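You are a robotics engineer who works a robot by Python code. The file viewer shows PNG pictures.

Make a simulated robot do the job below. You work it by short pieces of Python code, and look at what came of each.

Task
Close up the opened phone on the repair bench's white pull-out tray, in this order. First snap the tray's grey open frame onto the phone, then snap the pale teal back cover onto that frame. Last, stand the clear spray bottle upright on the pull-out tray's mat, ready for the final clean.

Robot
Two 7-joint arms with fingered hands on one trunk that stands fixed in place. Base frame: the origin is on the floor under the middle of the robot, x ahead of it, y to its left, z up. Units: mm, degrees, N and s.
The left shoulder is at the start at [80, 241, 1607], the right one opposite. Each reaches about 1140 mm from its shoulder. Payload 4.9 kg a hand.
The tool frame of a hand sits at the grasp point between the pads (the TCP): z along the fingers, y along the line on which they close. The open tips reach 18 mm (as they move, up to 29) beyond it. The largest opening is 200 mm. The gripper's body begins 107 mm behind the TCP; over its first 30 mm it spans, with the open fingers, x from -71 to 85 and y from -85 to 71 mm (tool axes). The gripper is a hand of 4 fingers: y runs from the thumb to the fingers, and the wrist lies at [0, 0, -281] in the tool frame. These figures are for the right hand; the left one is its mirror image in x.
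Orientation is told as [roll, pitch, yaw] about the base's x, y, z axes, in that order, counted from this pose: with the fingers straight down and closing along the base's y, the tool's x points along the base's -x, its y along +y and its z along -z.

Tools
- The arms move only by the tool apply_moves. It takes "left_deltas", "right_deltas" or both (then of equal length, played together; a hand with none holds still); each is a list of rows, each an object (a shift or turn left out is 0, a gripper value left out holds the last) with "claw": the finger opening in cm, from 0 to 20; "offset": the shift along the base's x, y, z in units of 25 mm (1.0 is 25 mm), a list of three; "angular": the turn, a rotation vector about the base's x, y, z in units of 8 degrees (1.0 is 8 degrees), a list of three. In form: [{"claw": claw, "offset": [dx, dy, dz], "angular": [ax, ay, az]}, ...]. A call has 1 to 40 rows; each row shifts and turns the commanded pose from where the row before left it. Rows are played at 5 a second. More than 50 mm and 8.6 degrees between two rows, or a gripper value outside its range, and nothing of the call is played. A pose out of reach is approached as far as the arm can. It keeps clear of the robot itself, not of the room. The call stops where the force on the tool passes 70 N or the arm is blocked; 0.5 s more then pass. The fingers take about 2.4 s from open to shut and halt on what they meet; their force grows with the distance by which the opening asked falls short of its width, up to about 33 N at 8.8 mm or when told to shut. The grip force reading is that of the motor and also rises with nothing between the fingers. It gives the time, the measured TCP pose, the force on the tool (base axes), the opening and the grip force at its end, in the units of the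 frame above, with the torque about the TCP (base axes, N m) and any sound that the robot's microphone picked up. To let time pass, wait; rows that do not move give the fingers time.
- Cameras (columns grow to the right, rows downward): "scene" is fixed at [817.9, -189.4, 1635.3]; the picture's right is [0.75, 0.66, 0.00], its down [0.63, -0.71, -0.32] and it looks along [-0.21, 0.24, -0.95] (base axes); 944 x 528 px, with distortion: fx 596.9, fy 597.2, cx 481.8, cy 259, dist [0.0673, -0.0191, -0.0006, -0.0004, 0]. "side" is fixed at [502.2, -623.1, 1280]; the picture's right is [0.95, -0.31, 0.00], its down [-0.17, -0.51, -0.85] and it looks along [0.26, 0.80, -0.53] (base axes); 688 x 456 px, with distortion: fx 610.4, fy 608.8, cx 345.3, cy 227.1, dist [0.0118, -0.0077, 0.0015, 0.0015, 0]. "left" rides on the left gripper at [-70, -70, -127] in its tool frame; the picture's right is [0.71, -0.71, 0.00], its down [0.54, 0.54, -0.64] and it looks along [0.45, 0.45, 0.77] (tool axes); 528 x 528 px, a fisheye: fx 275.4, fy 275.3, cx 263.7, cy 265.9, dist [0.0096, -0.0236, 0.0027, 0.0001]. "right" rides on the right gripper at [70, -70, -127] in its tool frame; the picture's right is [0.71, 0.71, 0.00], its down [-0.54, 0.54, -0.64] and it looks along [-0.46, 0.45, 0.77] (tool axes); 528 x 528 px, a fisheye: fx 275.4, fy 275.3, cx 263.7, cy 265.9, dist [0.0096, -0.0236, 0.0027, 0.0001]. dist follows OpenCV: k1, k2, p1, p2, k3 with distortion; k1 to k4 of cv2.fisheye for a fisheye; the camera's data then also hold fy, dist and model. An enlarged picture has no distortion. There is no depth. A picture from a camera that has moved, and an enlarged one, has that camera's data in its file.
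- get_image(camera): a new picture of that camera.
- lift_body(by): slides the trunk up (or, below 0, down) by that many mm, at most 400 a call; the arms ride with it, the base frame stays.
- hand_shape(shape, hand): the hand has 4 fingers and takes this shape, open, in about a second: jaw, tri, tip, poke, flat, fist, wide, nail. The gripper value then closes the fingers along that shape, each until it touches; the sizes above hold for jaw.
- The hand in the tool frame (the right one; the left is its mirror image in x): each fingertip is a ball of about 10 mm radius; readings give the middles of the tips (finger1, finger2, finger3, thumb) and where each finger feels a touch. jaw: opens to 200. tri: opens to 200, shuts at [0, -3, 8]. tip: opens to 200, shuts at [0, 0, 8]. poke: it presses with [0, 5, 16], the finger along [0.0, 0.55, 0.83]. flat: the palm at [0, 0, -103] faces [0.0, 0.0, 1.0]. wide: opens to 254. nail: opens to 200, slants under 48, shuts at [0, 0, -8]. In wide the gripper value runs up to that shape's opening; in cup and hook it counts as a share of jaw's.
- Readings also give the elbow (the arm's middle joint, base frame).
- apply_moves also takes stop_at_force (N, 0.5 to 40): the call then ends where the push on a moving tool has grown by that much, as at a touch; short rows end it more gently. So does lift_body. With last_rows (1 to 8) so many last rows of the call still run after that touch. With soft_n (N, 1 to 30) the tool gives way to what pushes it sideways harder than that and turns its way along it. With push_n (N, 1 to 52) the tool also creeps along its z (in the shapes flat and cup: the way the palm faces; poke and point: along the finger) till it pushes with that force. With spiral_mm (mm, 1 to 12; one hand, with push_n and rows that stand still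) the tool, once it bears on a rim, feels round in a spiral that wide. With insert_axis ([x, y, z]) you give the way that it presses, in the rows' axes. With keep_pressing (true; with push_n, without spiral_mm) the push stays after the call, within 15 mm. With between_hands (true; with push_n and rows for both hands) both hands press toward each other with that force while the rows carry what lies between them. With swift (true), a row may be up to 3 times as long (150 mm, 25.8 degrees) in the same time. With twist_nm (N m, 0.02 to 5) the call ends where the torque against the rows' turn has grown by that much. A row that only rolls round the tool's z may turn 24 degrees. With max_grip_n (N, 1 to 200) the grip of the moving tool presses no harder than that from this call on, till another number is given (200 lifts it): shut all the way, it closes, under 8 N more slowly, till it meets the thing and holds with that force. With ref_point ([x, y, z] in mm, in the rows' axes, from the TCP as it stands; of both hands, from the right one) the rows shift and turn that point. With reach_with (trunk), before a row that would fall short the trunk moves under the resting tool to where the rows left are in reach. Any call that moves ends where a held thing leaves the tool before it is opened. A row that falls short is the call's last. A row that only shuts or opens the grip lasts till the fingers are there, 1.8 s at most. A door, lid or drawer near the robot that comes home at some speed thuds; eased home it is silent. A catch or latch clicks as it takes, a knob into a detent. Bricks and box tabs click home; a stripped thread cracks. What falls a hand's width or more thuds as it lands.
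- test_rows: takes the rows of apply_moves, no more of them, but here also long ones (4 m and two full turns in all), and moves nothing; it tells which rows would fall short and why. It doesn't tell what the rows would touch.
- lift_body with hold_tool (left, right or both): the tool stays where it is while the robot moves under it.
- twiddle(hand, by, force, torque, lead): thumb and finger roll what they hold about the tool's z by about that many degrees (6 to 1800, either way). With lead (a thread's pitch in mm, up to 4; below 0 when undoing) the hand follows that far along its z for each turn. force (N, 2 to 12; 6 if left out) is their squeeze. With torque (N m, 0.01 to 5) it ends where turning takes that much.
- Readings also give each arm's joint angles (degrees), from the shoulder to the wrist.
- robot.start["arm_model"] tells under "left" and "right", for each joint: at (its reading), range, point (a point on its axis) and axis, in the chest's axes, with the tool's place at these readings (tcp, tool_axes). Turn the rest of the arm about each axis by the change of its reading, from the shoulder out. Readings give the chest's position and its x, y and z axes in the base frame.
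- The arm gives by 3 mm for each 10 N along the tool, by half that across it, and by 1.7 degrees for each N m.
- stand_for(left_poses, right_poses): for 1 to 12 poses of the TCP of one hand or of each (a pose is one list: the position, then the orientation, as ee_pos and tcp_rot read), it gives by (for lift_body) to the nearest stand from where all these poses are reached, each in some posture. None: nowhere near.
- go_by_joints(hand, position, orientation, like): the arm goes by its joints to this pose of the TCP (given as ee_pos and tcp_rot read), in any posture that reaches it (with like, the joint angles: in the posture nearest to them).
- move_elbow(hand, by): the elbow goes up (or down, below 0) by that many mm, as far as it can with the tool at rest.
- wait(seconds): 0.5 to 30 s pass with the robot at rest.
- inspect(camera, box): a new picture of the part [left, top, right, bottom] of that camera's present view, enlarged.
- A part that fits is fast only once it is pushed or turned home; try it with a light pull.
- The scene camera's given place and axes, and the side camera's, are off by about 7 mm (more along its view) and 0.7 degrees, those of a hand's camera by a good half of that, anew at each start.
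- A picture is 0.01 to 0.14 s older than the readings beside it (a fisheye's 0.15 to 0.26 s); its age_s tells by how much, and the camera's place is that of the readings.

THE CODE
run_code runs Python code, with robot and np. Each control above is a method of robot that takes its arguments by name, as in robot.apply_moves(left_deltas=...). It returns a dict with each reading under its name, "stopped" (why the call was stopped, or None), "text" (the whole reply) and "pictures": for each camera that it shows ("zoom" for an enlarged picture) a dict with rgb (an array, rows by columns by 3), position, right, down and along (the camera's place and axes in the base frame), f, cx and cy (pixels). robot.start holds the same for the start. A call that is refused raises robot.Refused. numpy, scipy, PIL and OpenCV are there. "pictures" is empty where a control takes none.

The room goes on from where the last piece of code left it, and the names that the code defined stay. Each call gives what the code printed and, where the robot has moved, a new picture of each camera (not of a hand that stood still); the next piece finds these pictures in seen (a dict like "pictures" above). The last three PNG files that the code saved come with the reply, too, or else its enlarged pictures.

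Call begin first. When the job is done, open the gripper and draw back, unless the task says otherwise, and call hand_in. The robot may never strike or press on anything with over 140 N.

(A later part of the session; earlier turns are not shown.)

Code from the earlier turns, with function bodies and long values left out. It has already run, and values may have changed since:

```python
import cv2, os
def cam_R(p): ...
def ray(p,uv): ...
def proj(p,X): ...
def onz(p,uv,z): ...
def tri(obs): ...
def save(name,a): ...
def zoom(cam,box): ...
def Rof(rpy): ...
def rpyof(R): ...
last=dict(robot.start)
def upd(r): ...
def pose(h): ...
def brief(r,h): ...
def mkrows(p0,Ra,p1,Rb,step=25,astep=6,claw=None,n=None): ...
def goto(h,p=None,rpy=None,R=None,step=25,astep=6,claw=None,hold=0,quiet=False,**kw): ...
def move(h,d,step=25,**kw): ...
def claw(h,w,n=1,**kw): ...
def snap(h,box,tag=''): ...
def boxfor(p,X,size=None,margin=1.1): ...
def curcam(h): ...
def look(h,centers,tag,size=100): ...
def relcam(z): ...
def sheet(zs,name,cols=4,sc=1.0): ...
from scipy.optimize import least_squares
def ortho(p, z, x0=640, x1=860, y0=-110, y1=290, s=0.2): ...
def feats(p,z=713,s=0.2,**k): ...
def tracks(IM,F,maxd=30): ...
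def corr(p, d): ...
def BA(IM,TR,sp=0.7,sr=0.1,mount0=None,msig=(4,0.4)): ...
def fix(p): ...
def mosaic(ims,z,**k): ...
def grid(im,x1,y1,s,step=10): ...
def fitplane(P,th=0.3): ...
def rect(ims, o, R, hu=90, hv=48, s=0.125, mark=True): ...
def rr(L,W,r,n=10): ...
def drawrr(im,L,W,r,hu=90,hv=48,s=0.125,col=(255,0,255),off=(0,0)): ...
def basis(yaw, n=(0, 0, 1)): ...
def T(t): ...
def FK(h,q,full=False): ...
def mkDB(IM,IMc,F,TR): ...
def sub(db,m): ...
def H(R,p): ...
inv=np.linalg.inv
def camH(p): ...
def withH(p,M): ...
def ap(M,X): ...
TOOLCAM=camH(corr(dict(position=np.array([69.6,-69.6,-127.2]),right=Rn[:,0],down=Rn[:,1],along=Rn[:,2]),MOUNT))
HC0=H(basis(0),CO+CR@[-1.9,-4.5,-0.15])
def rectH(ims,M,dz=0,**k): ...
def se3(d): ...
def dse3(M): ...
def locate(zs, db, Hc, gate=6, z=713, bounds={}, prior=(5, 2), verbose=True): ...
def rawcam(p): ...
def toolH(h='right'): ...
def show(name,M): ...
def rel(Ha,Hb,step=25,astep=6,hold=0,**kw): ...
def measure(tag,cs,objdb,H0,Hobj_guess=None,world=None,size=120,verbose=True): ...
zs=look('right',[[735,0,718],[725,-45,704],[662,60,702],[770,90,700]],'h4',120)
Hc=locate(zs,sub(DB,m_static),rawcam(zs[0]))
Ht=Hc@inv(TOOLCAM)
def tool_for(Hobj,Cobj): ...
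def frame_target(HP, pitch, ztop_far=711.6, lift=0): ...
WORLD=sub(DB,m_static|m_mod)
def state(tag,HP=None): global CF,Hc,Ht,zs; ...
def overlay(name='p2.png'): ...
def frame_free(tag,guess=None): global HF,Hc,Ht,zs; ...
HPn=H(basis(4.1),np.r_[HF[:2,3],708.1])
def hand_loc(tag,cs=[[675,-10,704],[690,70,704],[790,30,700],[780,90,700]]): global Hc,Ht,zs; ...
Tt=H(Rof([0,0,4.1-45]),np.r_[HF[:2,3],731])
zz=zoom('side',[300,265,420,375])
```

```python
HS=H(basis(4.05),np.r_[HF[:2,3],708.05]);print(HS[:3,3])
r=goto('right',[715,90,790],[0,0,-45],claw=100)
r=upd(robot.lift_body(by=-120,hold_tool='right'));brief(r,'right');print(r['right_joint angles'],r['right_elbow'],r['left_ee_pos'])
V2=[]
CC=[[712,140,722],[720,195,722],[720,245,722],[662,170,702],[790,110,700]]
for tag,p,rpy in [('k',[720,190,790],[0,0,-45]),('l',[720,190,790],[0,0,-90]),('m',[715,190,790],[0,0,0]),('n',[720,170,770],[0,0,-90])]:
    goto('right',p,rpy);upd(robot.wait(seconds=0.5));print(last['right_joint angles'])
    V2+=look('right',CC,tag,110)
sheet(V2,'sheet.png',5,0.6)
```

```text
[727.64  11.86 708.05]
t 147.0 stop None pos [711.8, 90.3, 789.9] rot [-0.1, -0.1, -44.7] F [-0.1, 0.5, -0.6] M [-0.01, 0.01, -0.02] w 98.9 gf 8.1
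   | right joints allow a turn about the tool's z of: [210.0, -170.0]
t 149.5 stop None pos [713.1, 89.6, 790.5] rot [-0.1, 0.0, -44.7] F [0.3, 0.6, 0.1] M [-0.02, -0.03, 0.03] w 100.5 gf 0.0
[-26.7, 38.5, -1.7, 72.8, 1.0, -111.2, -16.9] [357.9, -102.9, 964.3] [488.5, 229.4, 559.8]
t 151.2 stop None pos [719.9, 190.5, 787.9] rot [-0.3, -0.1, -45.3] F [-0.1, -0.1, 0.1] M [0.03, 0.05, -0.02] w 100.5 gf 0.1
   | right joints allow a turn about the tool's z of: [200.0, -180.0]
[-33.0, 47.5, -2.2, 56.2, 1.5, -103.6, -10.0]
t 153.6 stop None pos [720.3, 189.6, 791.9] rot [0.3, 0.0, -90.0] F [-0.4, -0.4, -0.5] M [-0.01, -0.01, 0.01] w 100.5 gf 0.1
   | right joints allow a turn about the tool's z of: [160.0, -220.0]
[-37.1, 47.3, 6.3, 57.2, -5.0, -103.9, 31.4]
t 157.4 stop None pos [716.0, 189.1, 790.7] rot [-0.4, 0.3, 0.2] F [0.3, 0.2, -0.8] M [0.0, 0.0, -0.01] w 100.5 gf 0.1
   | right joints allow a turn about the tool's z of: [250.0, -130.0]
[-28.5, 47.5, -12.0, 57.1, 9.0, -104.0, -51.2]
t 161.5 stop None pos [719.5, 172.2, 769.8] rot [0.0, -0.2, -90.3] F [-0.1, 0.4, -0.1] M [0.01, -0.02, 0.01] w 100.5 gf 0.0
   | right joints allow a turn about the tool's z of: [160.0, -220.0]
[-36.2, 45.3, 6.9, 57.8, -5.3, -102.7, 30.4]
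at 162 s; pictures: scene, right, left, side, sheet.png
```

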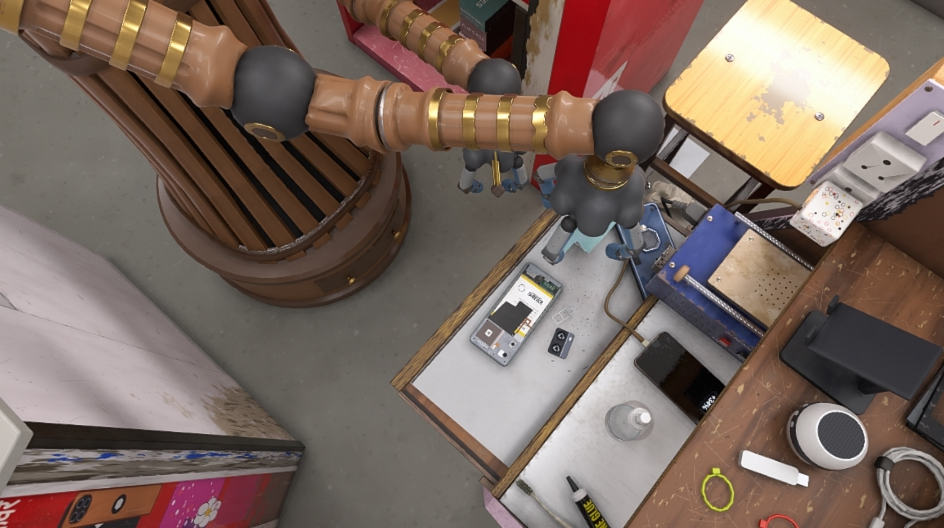

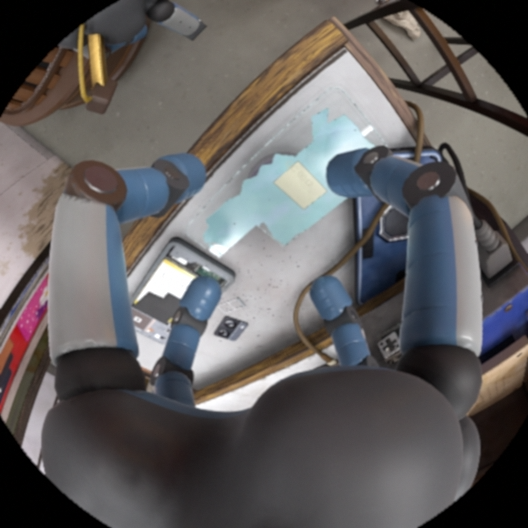

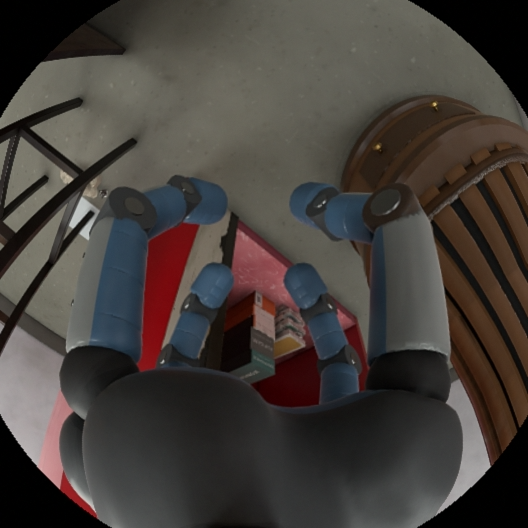

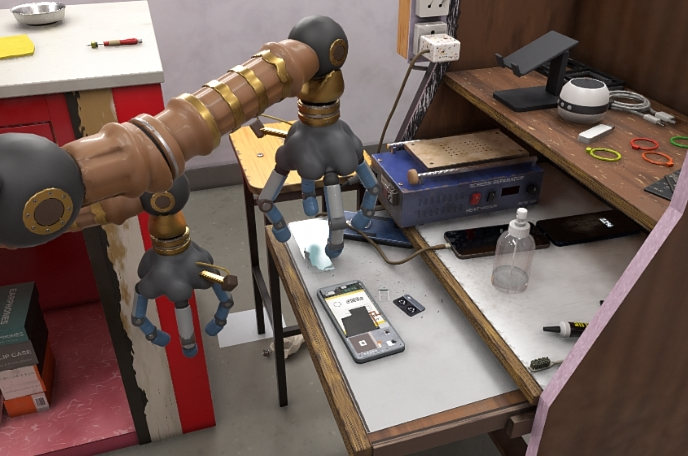

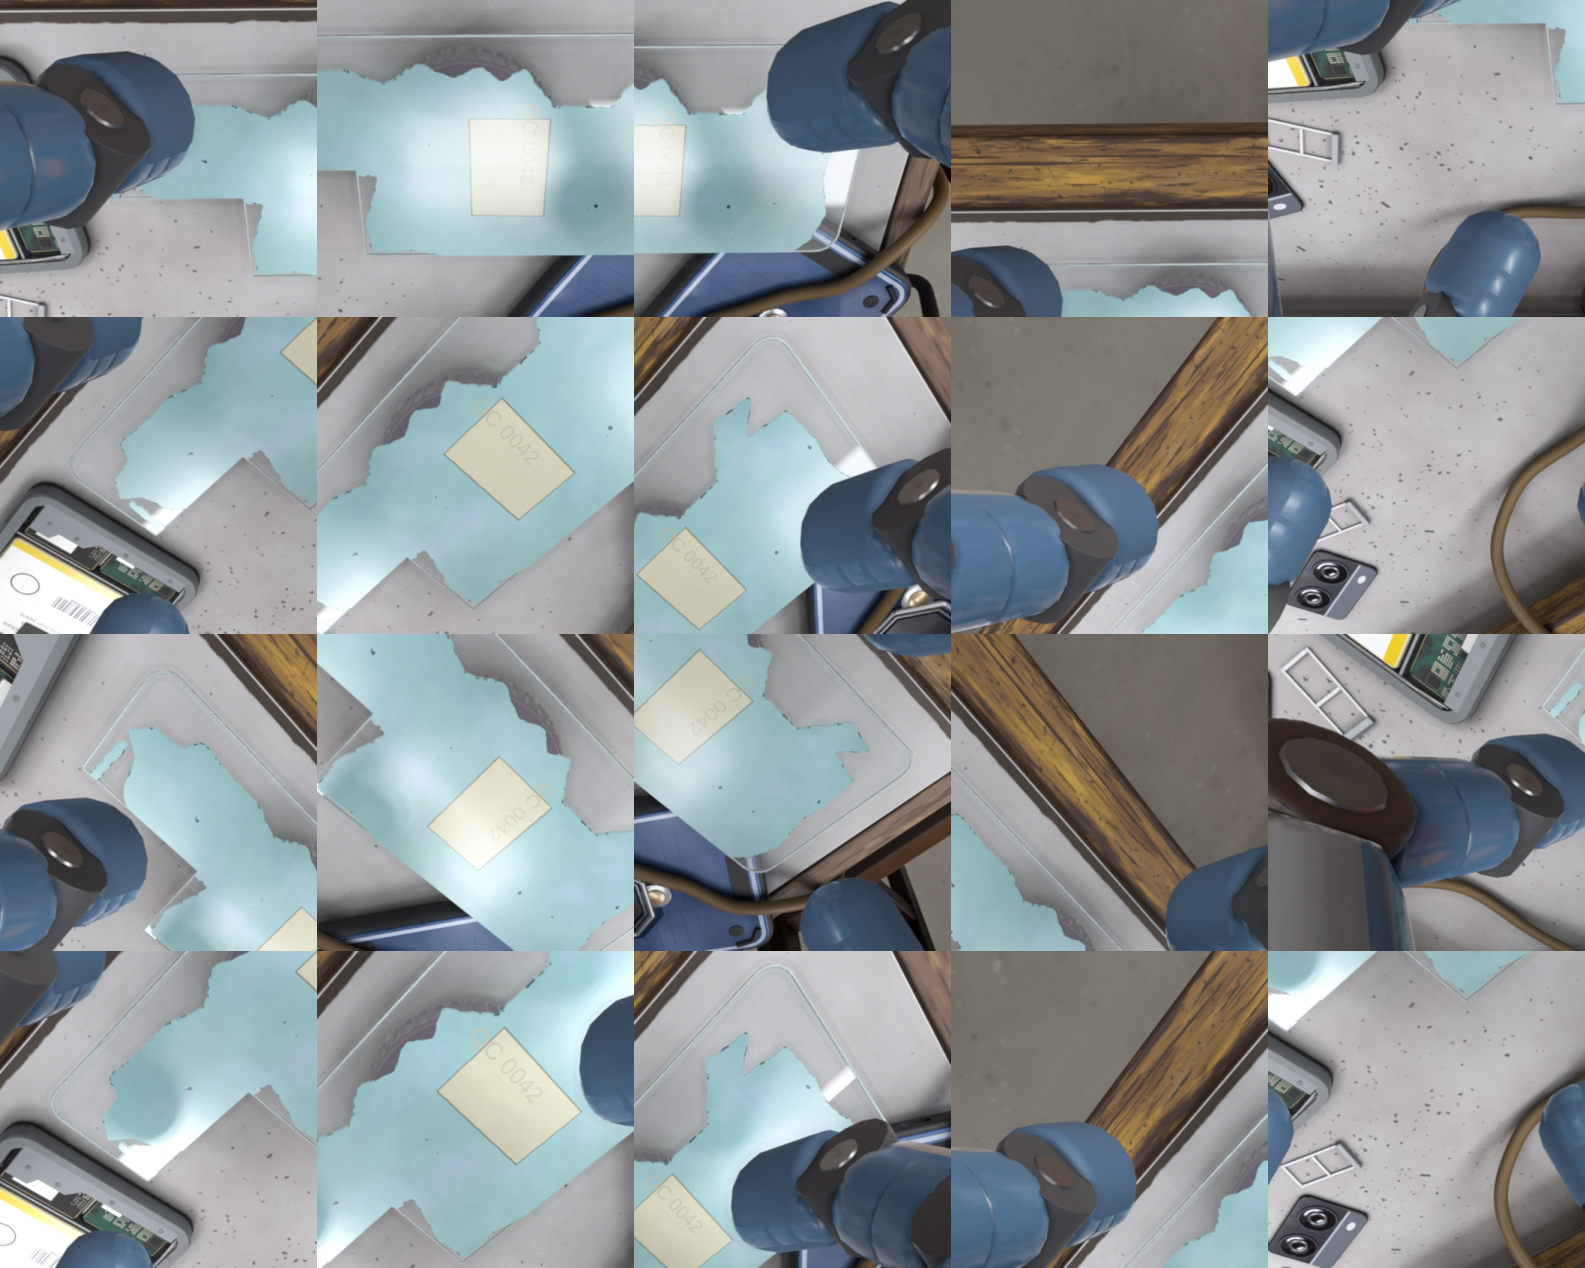

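```python
VC={}
for t in 'klmn':
    zz_=[z for z in V2 if z['tag']==t]
    h=locate(zz_,WORLD,rawcam(zz_[0]),prior=(2,0.3),bounds=dict(y0=-20,y1=300))
    VC[t]=[withH(z,h) for z in zz_]
ims=[rectH(VC[t][:3],HC0,mark=False) for t in 'klmn']+[rectH(T(t),HC0,mark=False) for t in ['a','i','j','scene','d']]
def teal(im):
    f=cv2.GaussianBlur(im.astype(np.float32),(0,0),1.2)
    return (f[...,1]-f[...,0])/(f.sum(-1)/3+20)*255*(f[...,1]>f[...,2]-18)
med=np.median(np.array(ims),0).astype(np.uint8)
save('c1.png',np.vstack([drawrr(rectH(VC[t][:3],HC0),156.5,69,8) for t in 'lm']))
tm=np.median(np.array([teal(i) for i in ims]),0)
save('c2.png',np.vstack([drawrr(med.copy(),156.5,69,8),np.repeat(np.clip(tm*4+40,0,255)[...,None],3,2)]))
```

```text
matches 179 inliers 170 median 0.18 corr [ 0.05  1.39 -0.71  0.05  0.02  0.03]
  matches 128 inliers 118 median 0.24 corr [-0.79  1.33 -0.65 -0.07  0.03  0.04]
  matches 86 inliers 84 median 0.2 corr [ 0.29  0.45 -0.39 -0.13  0.14 -0.01]
  matches 137 inliers 127 median 0.2 corr [-0.87  0.63 -0.09  0.12  0.03 -0.01]
at 162 s; pictures: c1.png, c2.png
```

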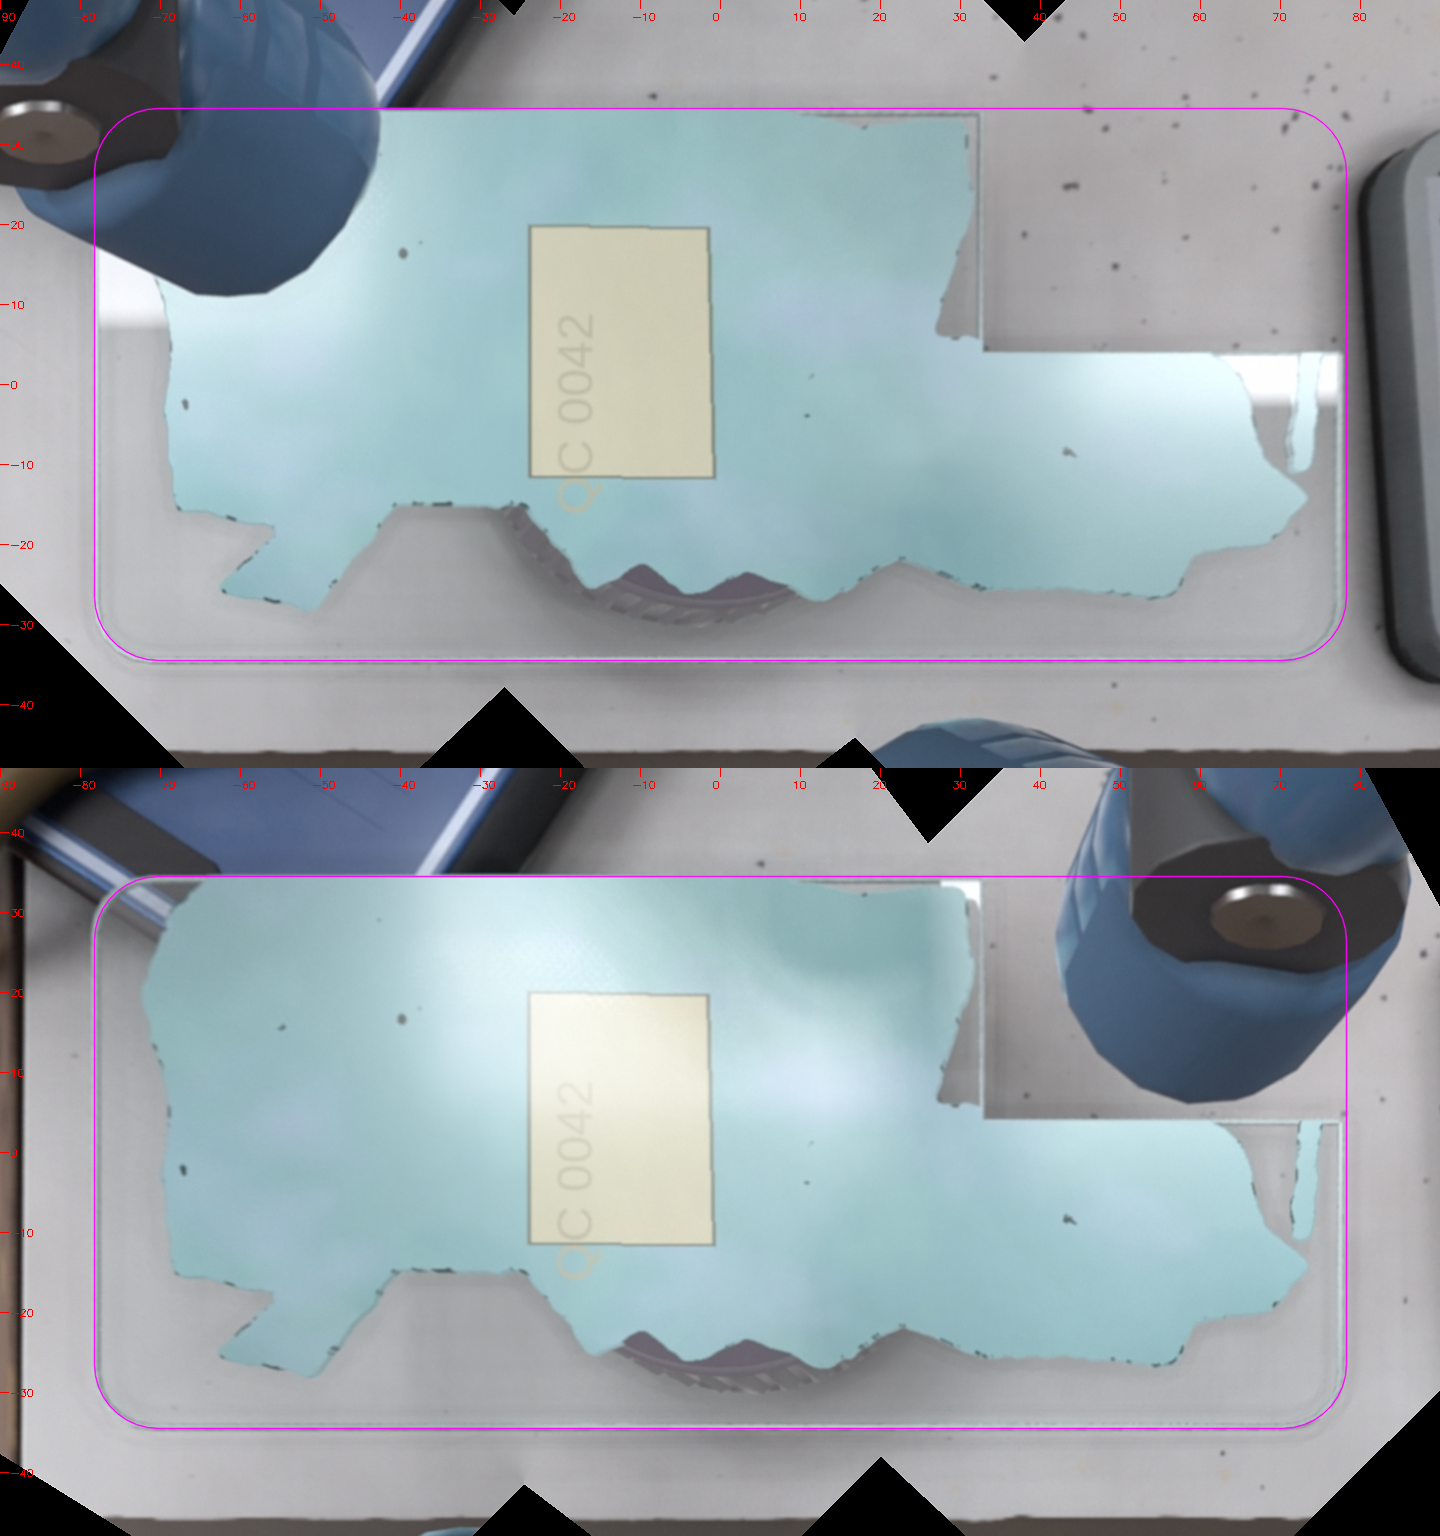

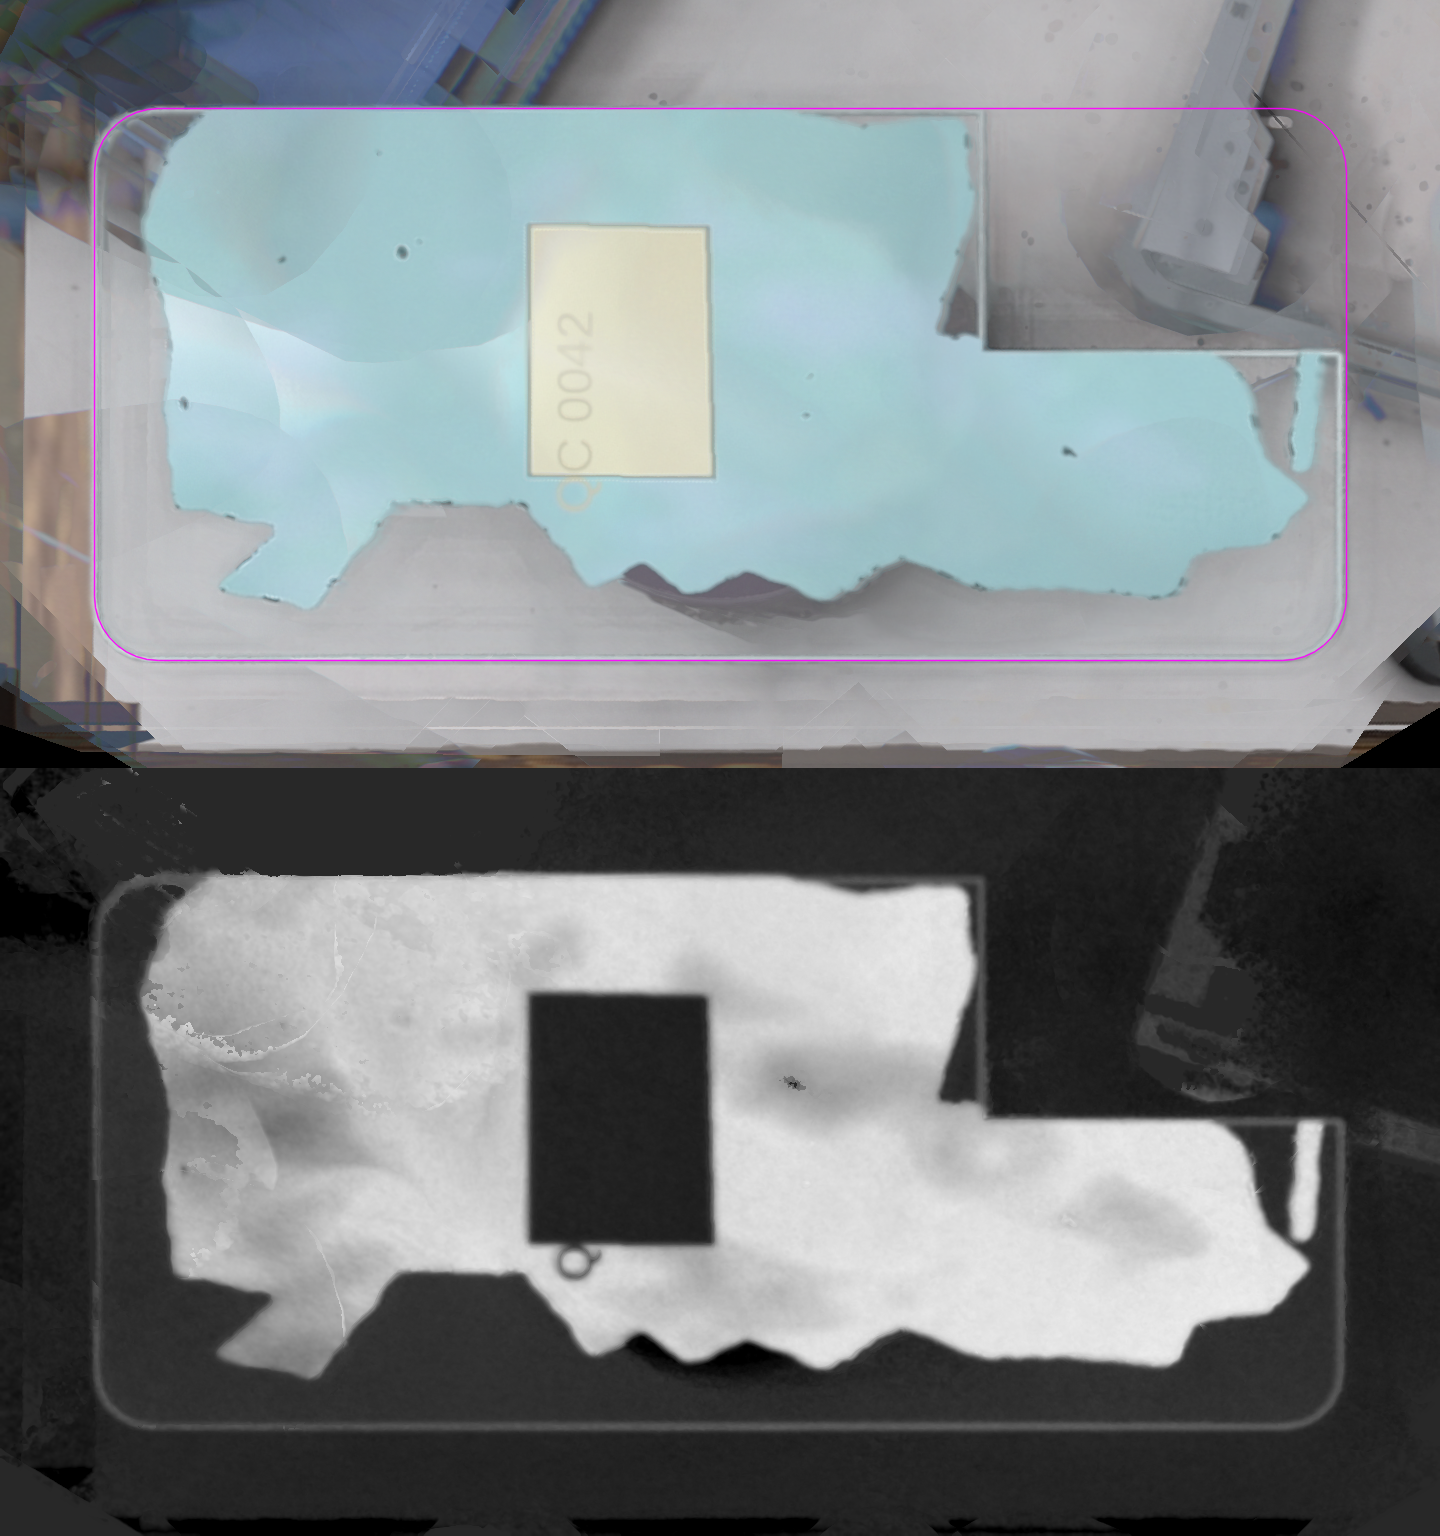

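```python
from scipy.ndimage import map_coordinates, gaussian_filter1d
mask=(tm>20).astype(np.uint8);mask=cv2.morphologyEx(mask,cv2.MORPH_CLOSE,np.ones((5,5),np.uint8));mask=cv2.morphologyEx(mask,cv2.MORPH_OPEN,np.ones((9,9),np.uint8))
cs_,_=cv2.findContours(mask,cv2.RETR_LIST,cv2.CHAIN_APPROX_NONE)
EP=[];EN=[];g=cv2.GaussianBlur(mask.astype(np.float32),(0,0),4);gy,gx=np.gradient(g)
for c in cs_:
    if len(c)<200: continue
    for q in c[::8,0]:
        n=np.array([gx[q[1],q[0]],gy[q[1],q[0]]]);
        if np.linalg.norm(n)<0.05: continue
        n/=np.linalg.norm(n);ts=np.arange(-8,8.1,0.25)
        pr=map_coordinates(tm,[q[1]+ts*n[1],q[0]+ts*n[0]],order=1);d=gaussian_filter1d(pr,6,order=1);k=d.argmax()
        if 4<k<len(ts)-5:
            qq=q+ts[k]*n;EP.append([qq[0]*.125-90,48-qq[1]*.125,0]);EN.append([n[0],-n[1],0])
EP=np.array(EP);EN=np.array(EN);print(len(EP))
def track(zs,Co,rng=(4,2,1,0.8),verbose=True,prior=(3,3)):
    # Co: cover pose in the camera frame
    I=np.eye(4);zz_=[withH(z,I) for z in zs];tl=[teal(z['rgb']) for z in zs];Co0=Co.copy()
    for R_ in rng:
        ts=np.arange(-R_-.6,R_+.61,0.05);P=EP[:,None]+ts[None,:,None]*EN[:,None];Pc=ap(Co,P.reshape(-1,3))
        best=np.zeros(len(EP));bt=np.zeros(len(EP))
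        for z,t_ in zip(zz_,tl):
            uv=proj(z,Pc).reshape(len(EP),len(ts),2);Hh,Ww=t_.shape
            ok=((uv>3)&(uv<[Ww-4,Hh-4])).all((1,2))
            pr=map_coordinates(t_,[uv[...,1],uv[...,0]],order=1,mode='nearest')
            d=gaussian_filter1d(pr,4,axis=1,order=1,mode='nearest')[:,12:-12];k=d.argmax(1);m=d.max(1)*ok*(k>0)*(k<d.shape[1]-1)
            u_=m>best;best[u_]=m[u_];bt[u_]=ts[12:-12][k][u_]
        ok=best>0.8
        Q=ap(Co,EP[ok]+bt[ok,None]*EN[ok]);Tn=np.cross(EN[ok],[0,0,1.])@Co[:3,:3].T
        Nn=np.cross(Q,Tn);Nn/=np.linalg.norm(Nn,axis=1,keepdims=True)
        f=lambda d:(ap(Co@se3(d),EP[ok])*Nn).sum(1)
        s=least_squares(lambda d:np.r_[f(d)/0.15,dse3(inv(Co0)@Co@se3(d))/np.r_[[prior[0]]*3,[prior[1]]*3]],np.zeros(6),loss='cauchy',f_scale=max(1,R_*1.5))
        e=abs(f(s.x));Co=Co@se3(s.x)
    if verbose: print('  edge pts',ok.sum(),'median',np.median(e).round(3),'change',dse3(inv(Co0)@Co))
    return Co
for t in 'klmn':
    h=camH(VC[t][0]);Co=track(VC[t][:3],inv(h)@HC0@se3(np.array([1,-1,1,0,0.5,0.5])),verbose=False);print(t,dse3(inv(HC0)@h@Co))
r=goto('right',[719.5,199,775],[0,0,-90])
r=upd(robot.hand_shape(shape='tip',hand='right'))
claw('right',80,2)
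r=goto('right',[719.5,199,750],[0,0,-90]);upd(robot.wait(seconds=0.5));print(r['right_fingertips'],r['right_joint angles'])
def cstate(tag,cs,Cg=None,target=None):
    global zs,Hc,Ht,CCv
    zs=look('right',cs,tag,120)
    Hc=locate(zs,WORLD,rawcam(zs[0]),prior=(2,0.3),bounds=dict(y0=-110,y1=300))
    if Hc is None: Hc=rawcam(zs[0])
    Ht=Hc@inv(TOOLCAM);show('tool',Ht)
    CCv=track(zs,inv(Hc)@Cg if Cg is not None else CCv)
    print('cover in tool',dse3(inv(H(np.diag([-1.,1,-1]),[0,0,0]))@TOOLCAM@CCv))
    if target is not None: print('cover vs target',dse3(inv(target)@Hc@CCv))
    print('tips in cover',ap(inv(TOOLCAM@CCv),last['right_fingertips'])[[1,3]].round(1).tolist(),last['right_fingertips'],last['right_finger_force'])
    save('c1.png',drawrr(rectH([withH(z,Hc) for z in zs],Hc@CCv),156,69,8,off=(-.15,0)))
cstate('c1',CC,HC0,HC0)
```

```text
535
k [-0.11  0.18 -0.16 -0.   -0.05 -0.08]
l [ 0.14  0.08 -0.51  0.03 -0.12  0.04]
m [-0.03  0.07 -0.13 -0.11  0.13  0.02]
n [-0.05  0.1  -0.06 -0.07  0.06 -0.01]
t 162.9 stop None pos [720.8, 198.6, 774.2] rot [0.1, -0.1, -90.3] F [0.1, 0.1, 0.1] M [-0.01, -0.02, 0.0] w 100.6 gf 0.1
   | right joints allow a turn about the tool's z of: [150.0, -220.0]
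t 166.6 stop None pos [720.5, 198.2, 774.4] rot [0.1, 0.0, -90.2] F [-0.3, -0.6, 0.3] M [-0.01, -0.01, 0.04] w 78.7 gf 0.0
   | left_mean force: [-0.14, -0.07, 0.08]
   | right_mean force: [-0.04, -0.14, 0.21]
   | right joints allow a turn about the tool's z of: [150.0, -220.0]
t 167.3 stop None pos [719.3, 198.3, 750.6] rot [0.1, -0.1, -90.3] F [-0.4, 0.4, 0.5] M [0.0, 0.01, 0.01] w 78.7 gf 0.0
   | right joints allow a turn about the tool's z of: [150.0, -220.0]
[[143.4, 0.0, -10.9], [-0.1, 49.7, 8.0], [-146.2, -0.2, -12.9], [0.4, -49.0, 8.0]] [-37.6, 47.5, 6.6, 50.9, -5.2, -97.9, 32.6]
  matches 96 inliers 79 median 0.23 corr [-0.38  0.29  0.38  0.04 -0.05  0.01]
tool [718.75 200.22 750.42] [  0.17  -0.1  -90.22]
  edge pts 467 median 0.087 change [-0.04  0.09 -0.08  0.02  0.03  0.04]
cover in tool [  9.23   0.79 -28.66  -0.14   0.12   0.25]
cover vs target [-0.04  0.09 -0.08  0.02  0.03  0.04]
tips in cover [[-9.0, 48.9, 20.8], [-9.9, -49.8, 20.5]] [[143.4, 0.0, -10.9], [-0.1, 49.7, 8.0], [-146.5, -0.1, -13.7], [0.4, -49.0, 8.0]] 0.0
at 168 s; pictures: scene, right, side, c1.png
```

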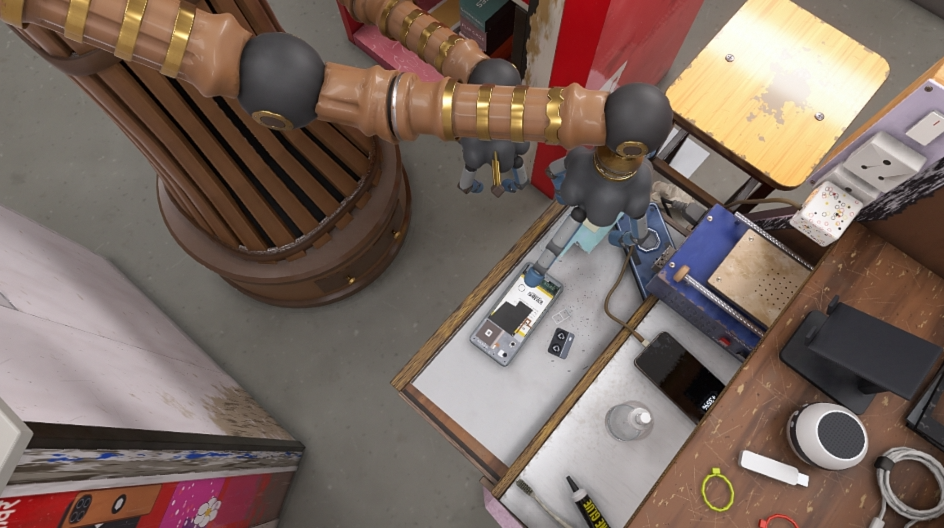

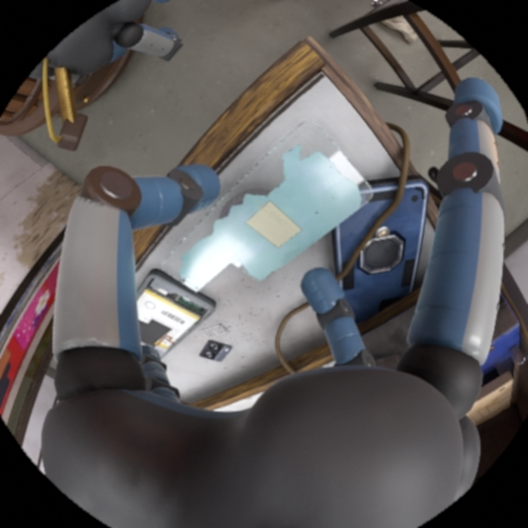

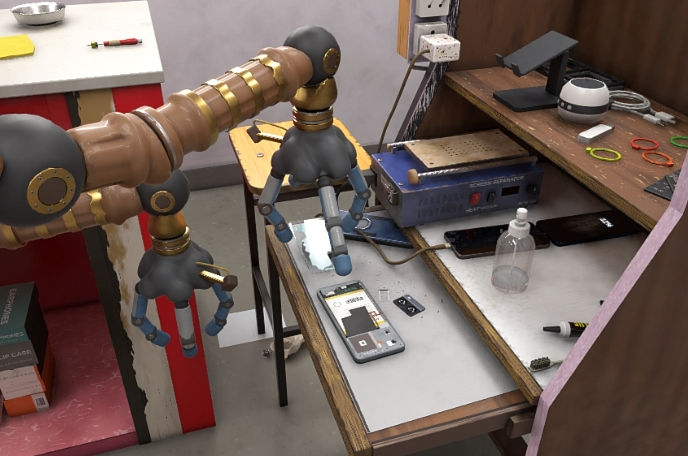

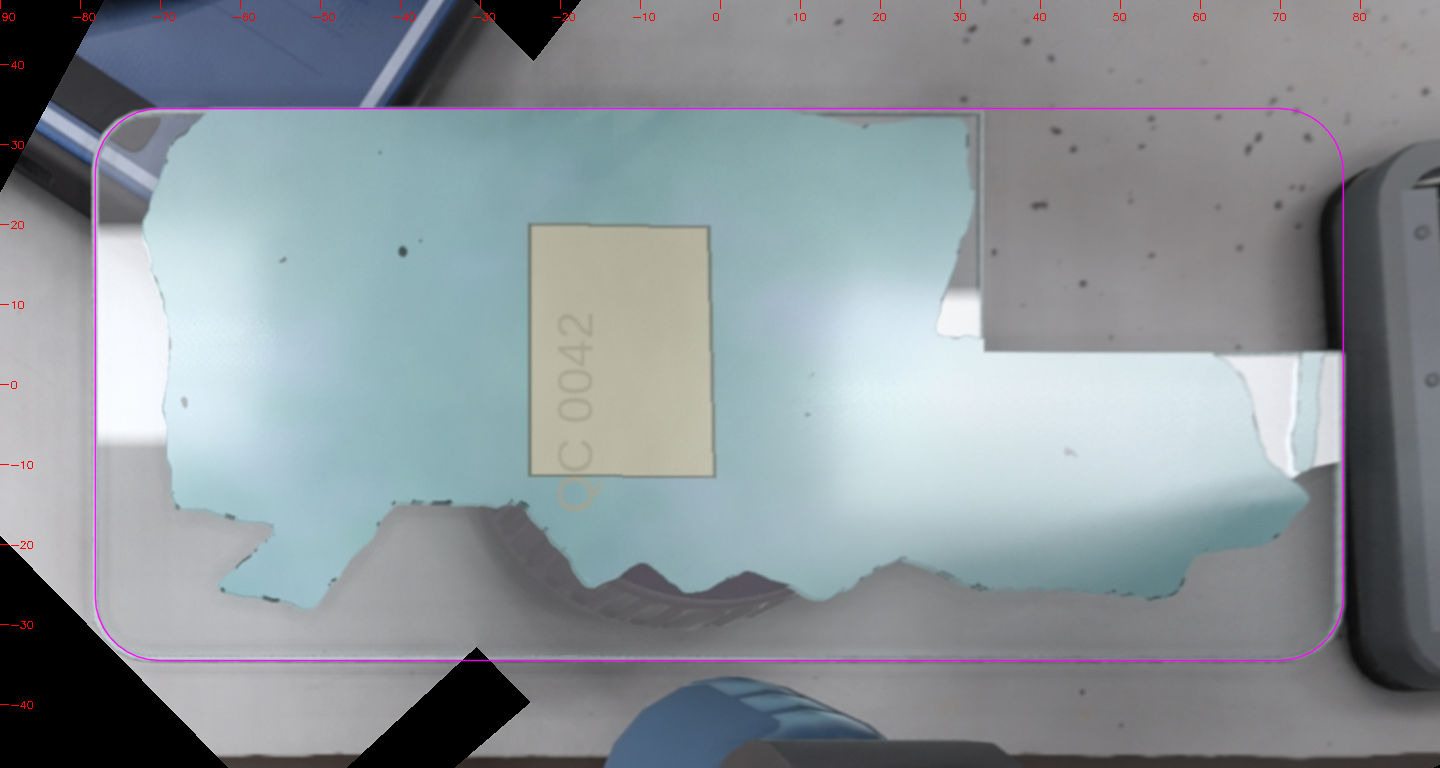

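```python
Tt=H(Rof([0,0,-90]),[719.5,198.5,735])
rel(Ht,Tt,step=5)
r=move('right',[0,0,-3.2],step=1,stop_at_force=2.5);upd(robot.wait(seconds=0.5))
cstate('c2',CC,HC0,HC0)
if not r['stopped']:
    claw('right',73,1)
    claw('right',69,1)
    claw('right',62,4,max_grip_n=10)
    upd(robot.wait(seconds=1.0))
    cstate('c3',CC,HC0,HC0)
    zz=zoom('side',[260,190,380,290]);save('s.png',zz['rgb'])
```

```text
t 168.9 stop None pos [720.0, 197.4, 734.6] rot [0.0, -0.2, -89.7] F [0.0, 0.6, 0.3] M [0.01, 0.02, 0.01] w 78.7 gf 0.1
   | right joints allow a turn about the tool's z of: [150.0, -220.0]
t 170.0 stop None pos [720.9, 196.6, 731.0] rot [0.1, -0.1, -89.7] F [0.0, 0.3, 0.3] M [0.02, -0.02, -0.03] w 78.7 gf 0.1
   | right joints allow a turn about the tool's z of: [150.0, -220.0]
  matches 109 inliers 93 median 0.27 corr [ 0.25  0.41 -0.66  0.   -0.02  0.02]
tool [719.89 197.75 731.06] [  0.15  -0.17 -89.7 ]
  edge pts 502 median 0.076 change [ 0.05  0.13 -0.23  0.17 -0.06  0.05]
cover in tool [ 6.88 -0.32 -9.46  0.02  0.11 -0.24]
cover vs target [ 0.05  0.13 -0.23  0.17 -0.06  0.05]
tips in cover [[-7.0, 50.0, 1.4], [-7.1, -48.7, 1.5]] [[143.4, 0.0, -10.9], [-0.1, 49.7, 8.0], [-146.5, -0.1, -13.7], [0.4, -49.0, 8.0]] 0.0
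t 171.4 stop None pos [720.9, 196.5, 731.2] rot [0.1, -0.1, -89.7] F [0.4, -0.1, 0.5] M [0.0, 0.01, 0.0] w 71.8 gf 0.1
   | left_mean force: [0.16, 0.07, 0.08]
   | right_mean force: [-0.1, -0.03, 0.14]
   | right joints allow a turn about the tool's z of: [150.0, -220.0]
t 172.1 stop None pos [720.9, 196.5, 731.3] rot [0.1, -0.1, -89.7] F [-0.3, 0.1, 0.6] M [0.01, 0.0, -0.01] w 68.2 gf 0.1
   | left_mean force: [0.32, -0.14, 0.16]
   | right_mean force: [0.24, 0.1, 0.04]
   | right_touch: [-, [0.1, 33.1, 8.9], -, [0.1, -35.1, 8.7]]
   | right joints allow a turn about the tool's z of: [150.0, -220.0]
t 173.8 stop None pos [720.0, 196.8, 732.4] rot [0.1, -0.1, -89.7] F [-0.3, 1.3, 2.8] M [0.0, 0.02, 0.01] w 66.8 gf 10.1
   | left_mean force: [-0.17, 0.2, 0.16]
   | right_mean force: [-0.1, 0.1, 1.52]
   | right_touch: [-, [-0.2, 33.3, 10.3], -, [0.1, -34.1, 9.9]]
   | right joints allow a turn about the tool's z of: [150.0, -220.0]
  matches 122 inliers 112 median 0.18 corr [-0.11 -0.34 -0.88  0.02 -0.    0.03]
tool [719.87 197.89 732.22] [  0.17  -0.12 -89.72]
  edge pts 500 median 0.085 change [-0.08  0.11 -0.09 -0.01 -0.02  0.05]
cover in tool [  6.88  -0.32 -10.47  -0.18   0.1   -0.23]
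cover vs target [-0.08  0.11 -0.09 -0.01 -0.02  0.05]
tips in cover [[-6.9, 40.5, 3.2], [-6.6, -41.0, 3.2]] [[116.1, -0.5, 6.1], [-0.1, 40.2, 7.4], [-123.3, 0.1, 3.0], [-0.1, -41.3, 7.1]] 10.3
at 175 s; pictures: scene, right, side, c1.png, s.png
```

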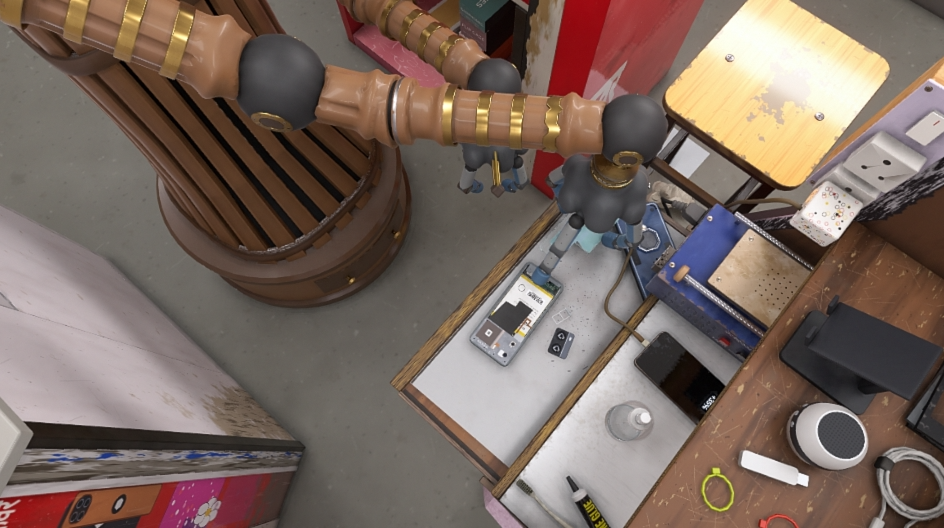

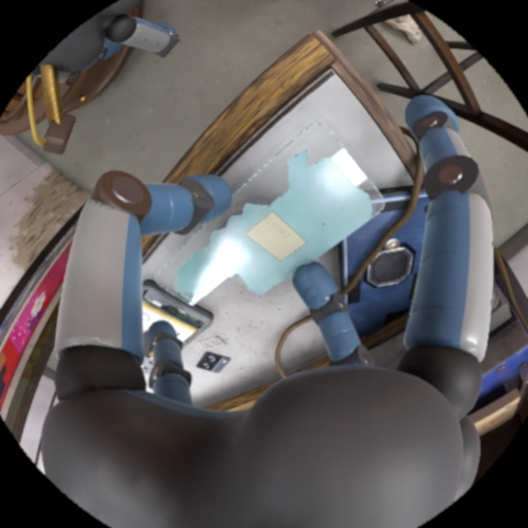

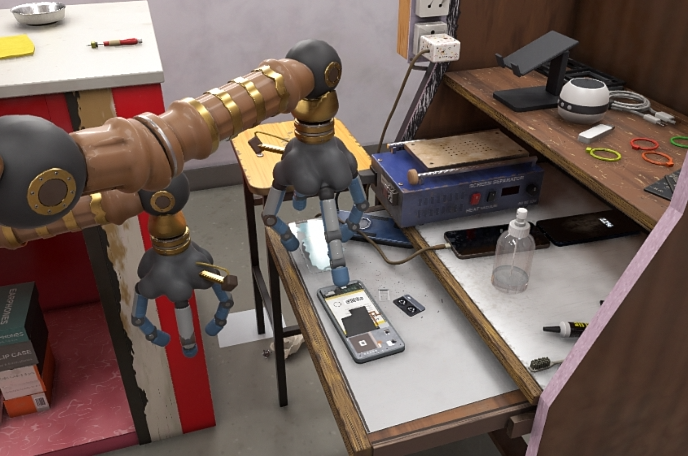

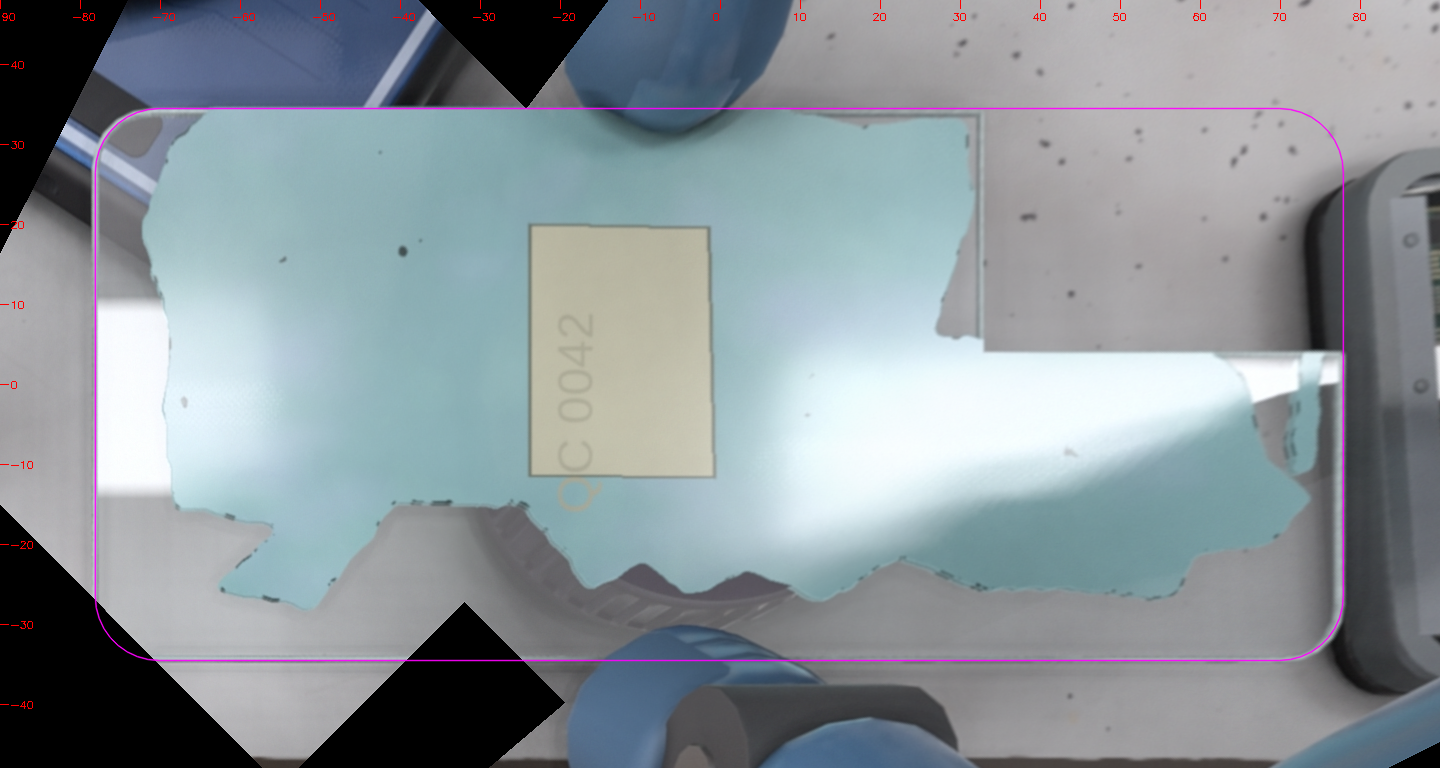

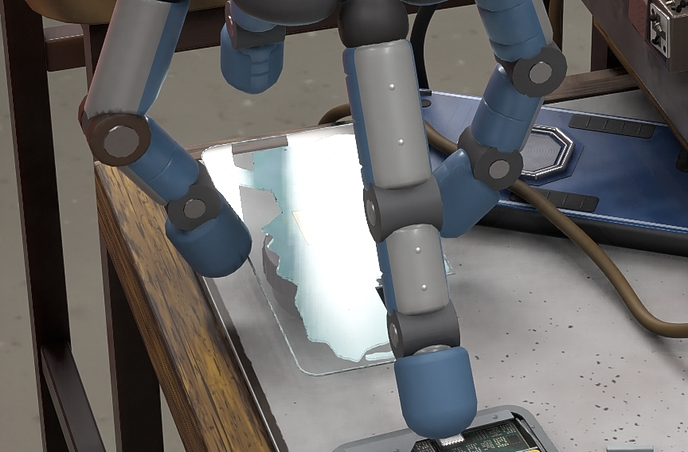

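```python
r=move('right',[0,0,6],step=1.5);upd(robot.wait(seconds=1.0))
cstate('c4',CC,None,HC0)
upd(robot.wait(seconds=1.5))
cstate('c5',CC,None,HC0)
```

```text
t 176.1 stop None pos [719.8, 195.4, 737.6] rot [0.0, -0.1, -89.7] F [-0.9, 1.0, 2.3] M [-0.04, 0.05, 0.02] w 58.6 gf 3.8
   | right_touch: [-, [2.4, 30.5, 14.7], -, [-1.8, -35.1, 15.8]]
   | right joints allow a turn about the tool's z of: [150.0, -220.0]
  matches 120 inliers 101 median 0.21 corr [-0.22  0.08 -0.48 -0.06  0.    0.04]
tool [720.01 197.7  737.22] [  0.13  -0.12 -89.71]
  edge pts 494 median 0.093 change [ 1.2  -8.29  1.56 15.62 -1.69 -3.58]
cover in tool [ 8.05 -8.6  -8.88 15.43 -1.63 -3.82]
cover vs target [ 1.31 -8.03  6.48 15.57 -1.71 -3.52]
tips in cover [[-11.1, 47.2, -12.2], [-5.6, -30.4, 9.3]] [[142.9, 0.3, -9.9], [-0.4, 40.8, 8.3], [-142.9, 0.3, -9.9], [-0.2, -39.9, 8.1]] 0.0
  matches 110 inliers 92 median 0.2 corr [-0.04 -0.06 -0.5  -0.06 -0.02  0.02]
tool [719.99 197.75 737.25] [  0.11  -0.15 -89.72]
  edge pts 496 median 0.097 change [-1.3   0.98 -1.75 -3.    0.11  2.52]
cover in tool [  6.87  -7.11 -10.33  12.4   -1.75  -1.34]
cover vs target [ 0.08 -6.56  5.07 12.51 -1.86 -1.04]
tips in cover [[-7.7, 47.1, -8.1], [-5.7, -31.7, 9.4]] [[145.4, 0.2, -12.1], [-0.4, 40.8, 8.3], [-146.4, 0.7, -12.8], [-0.2, -39.9, 8.1]] 0.0
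at 179 s; pictures: scene, right, side, c1.png
```

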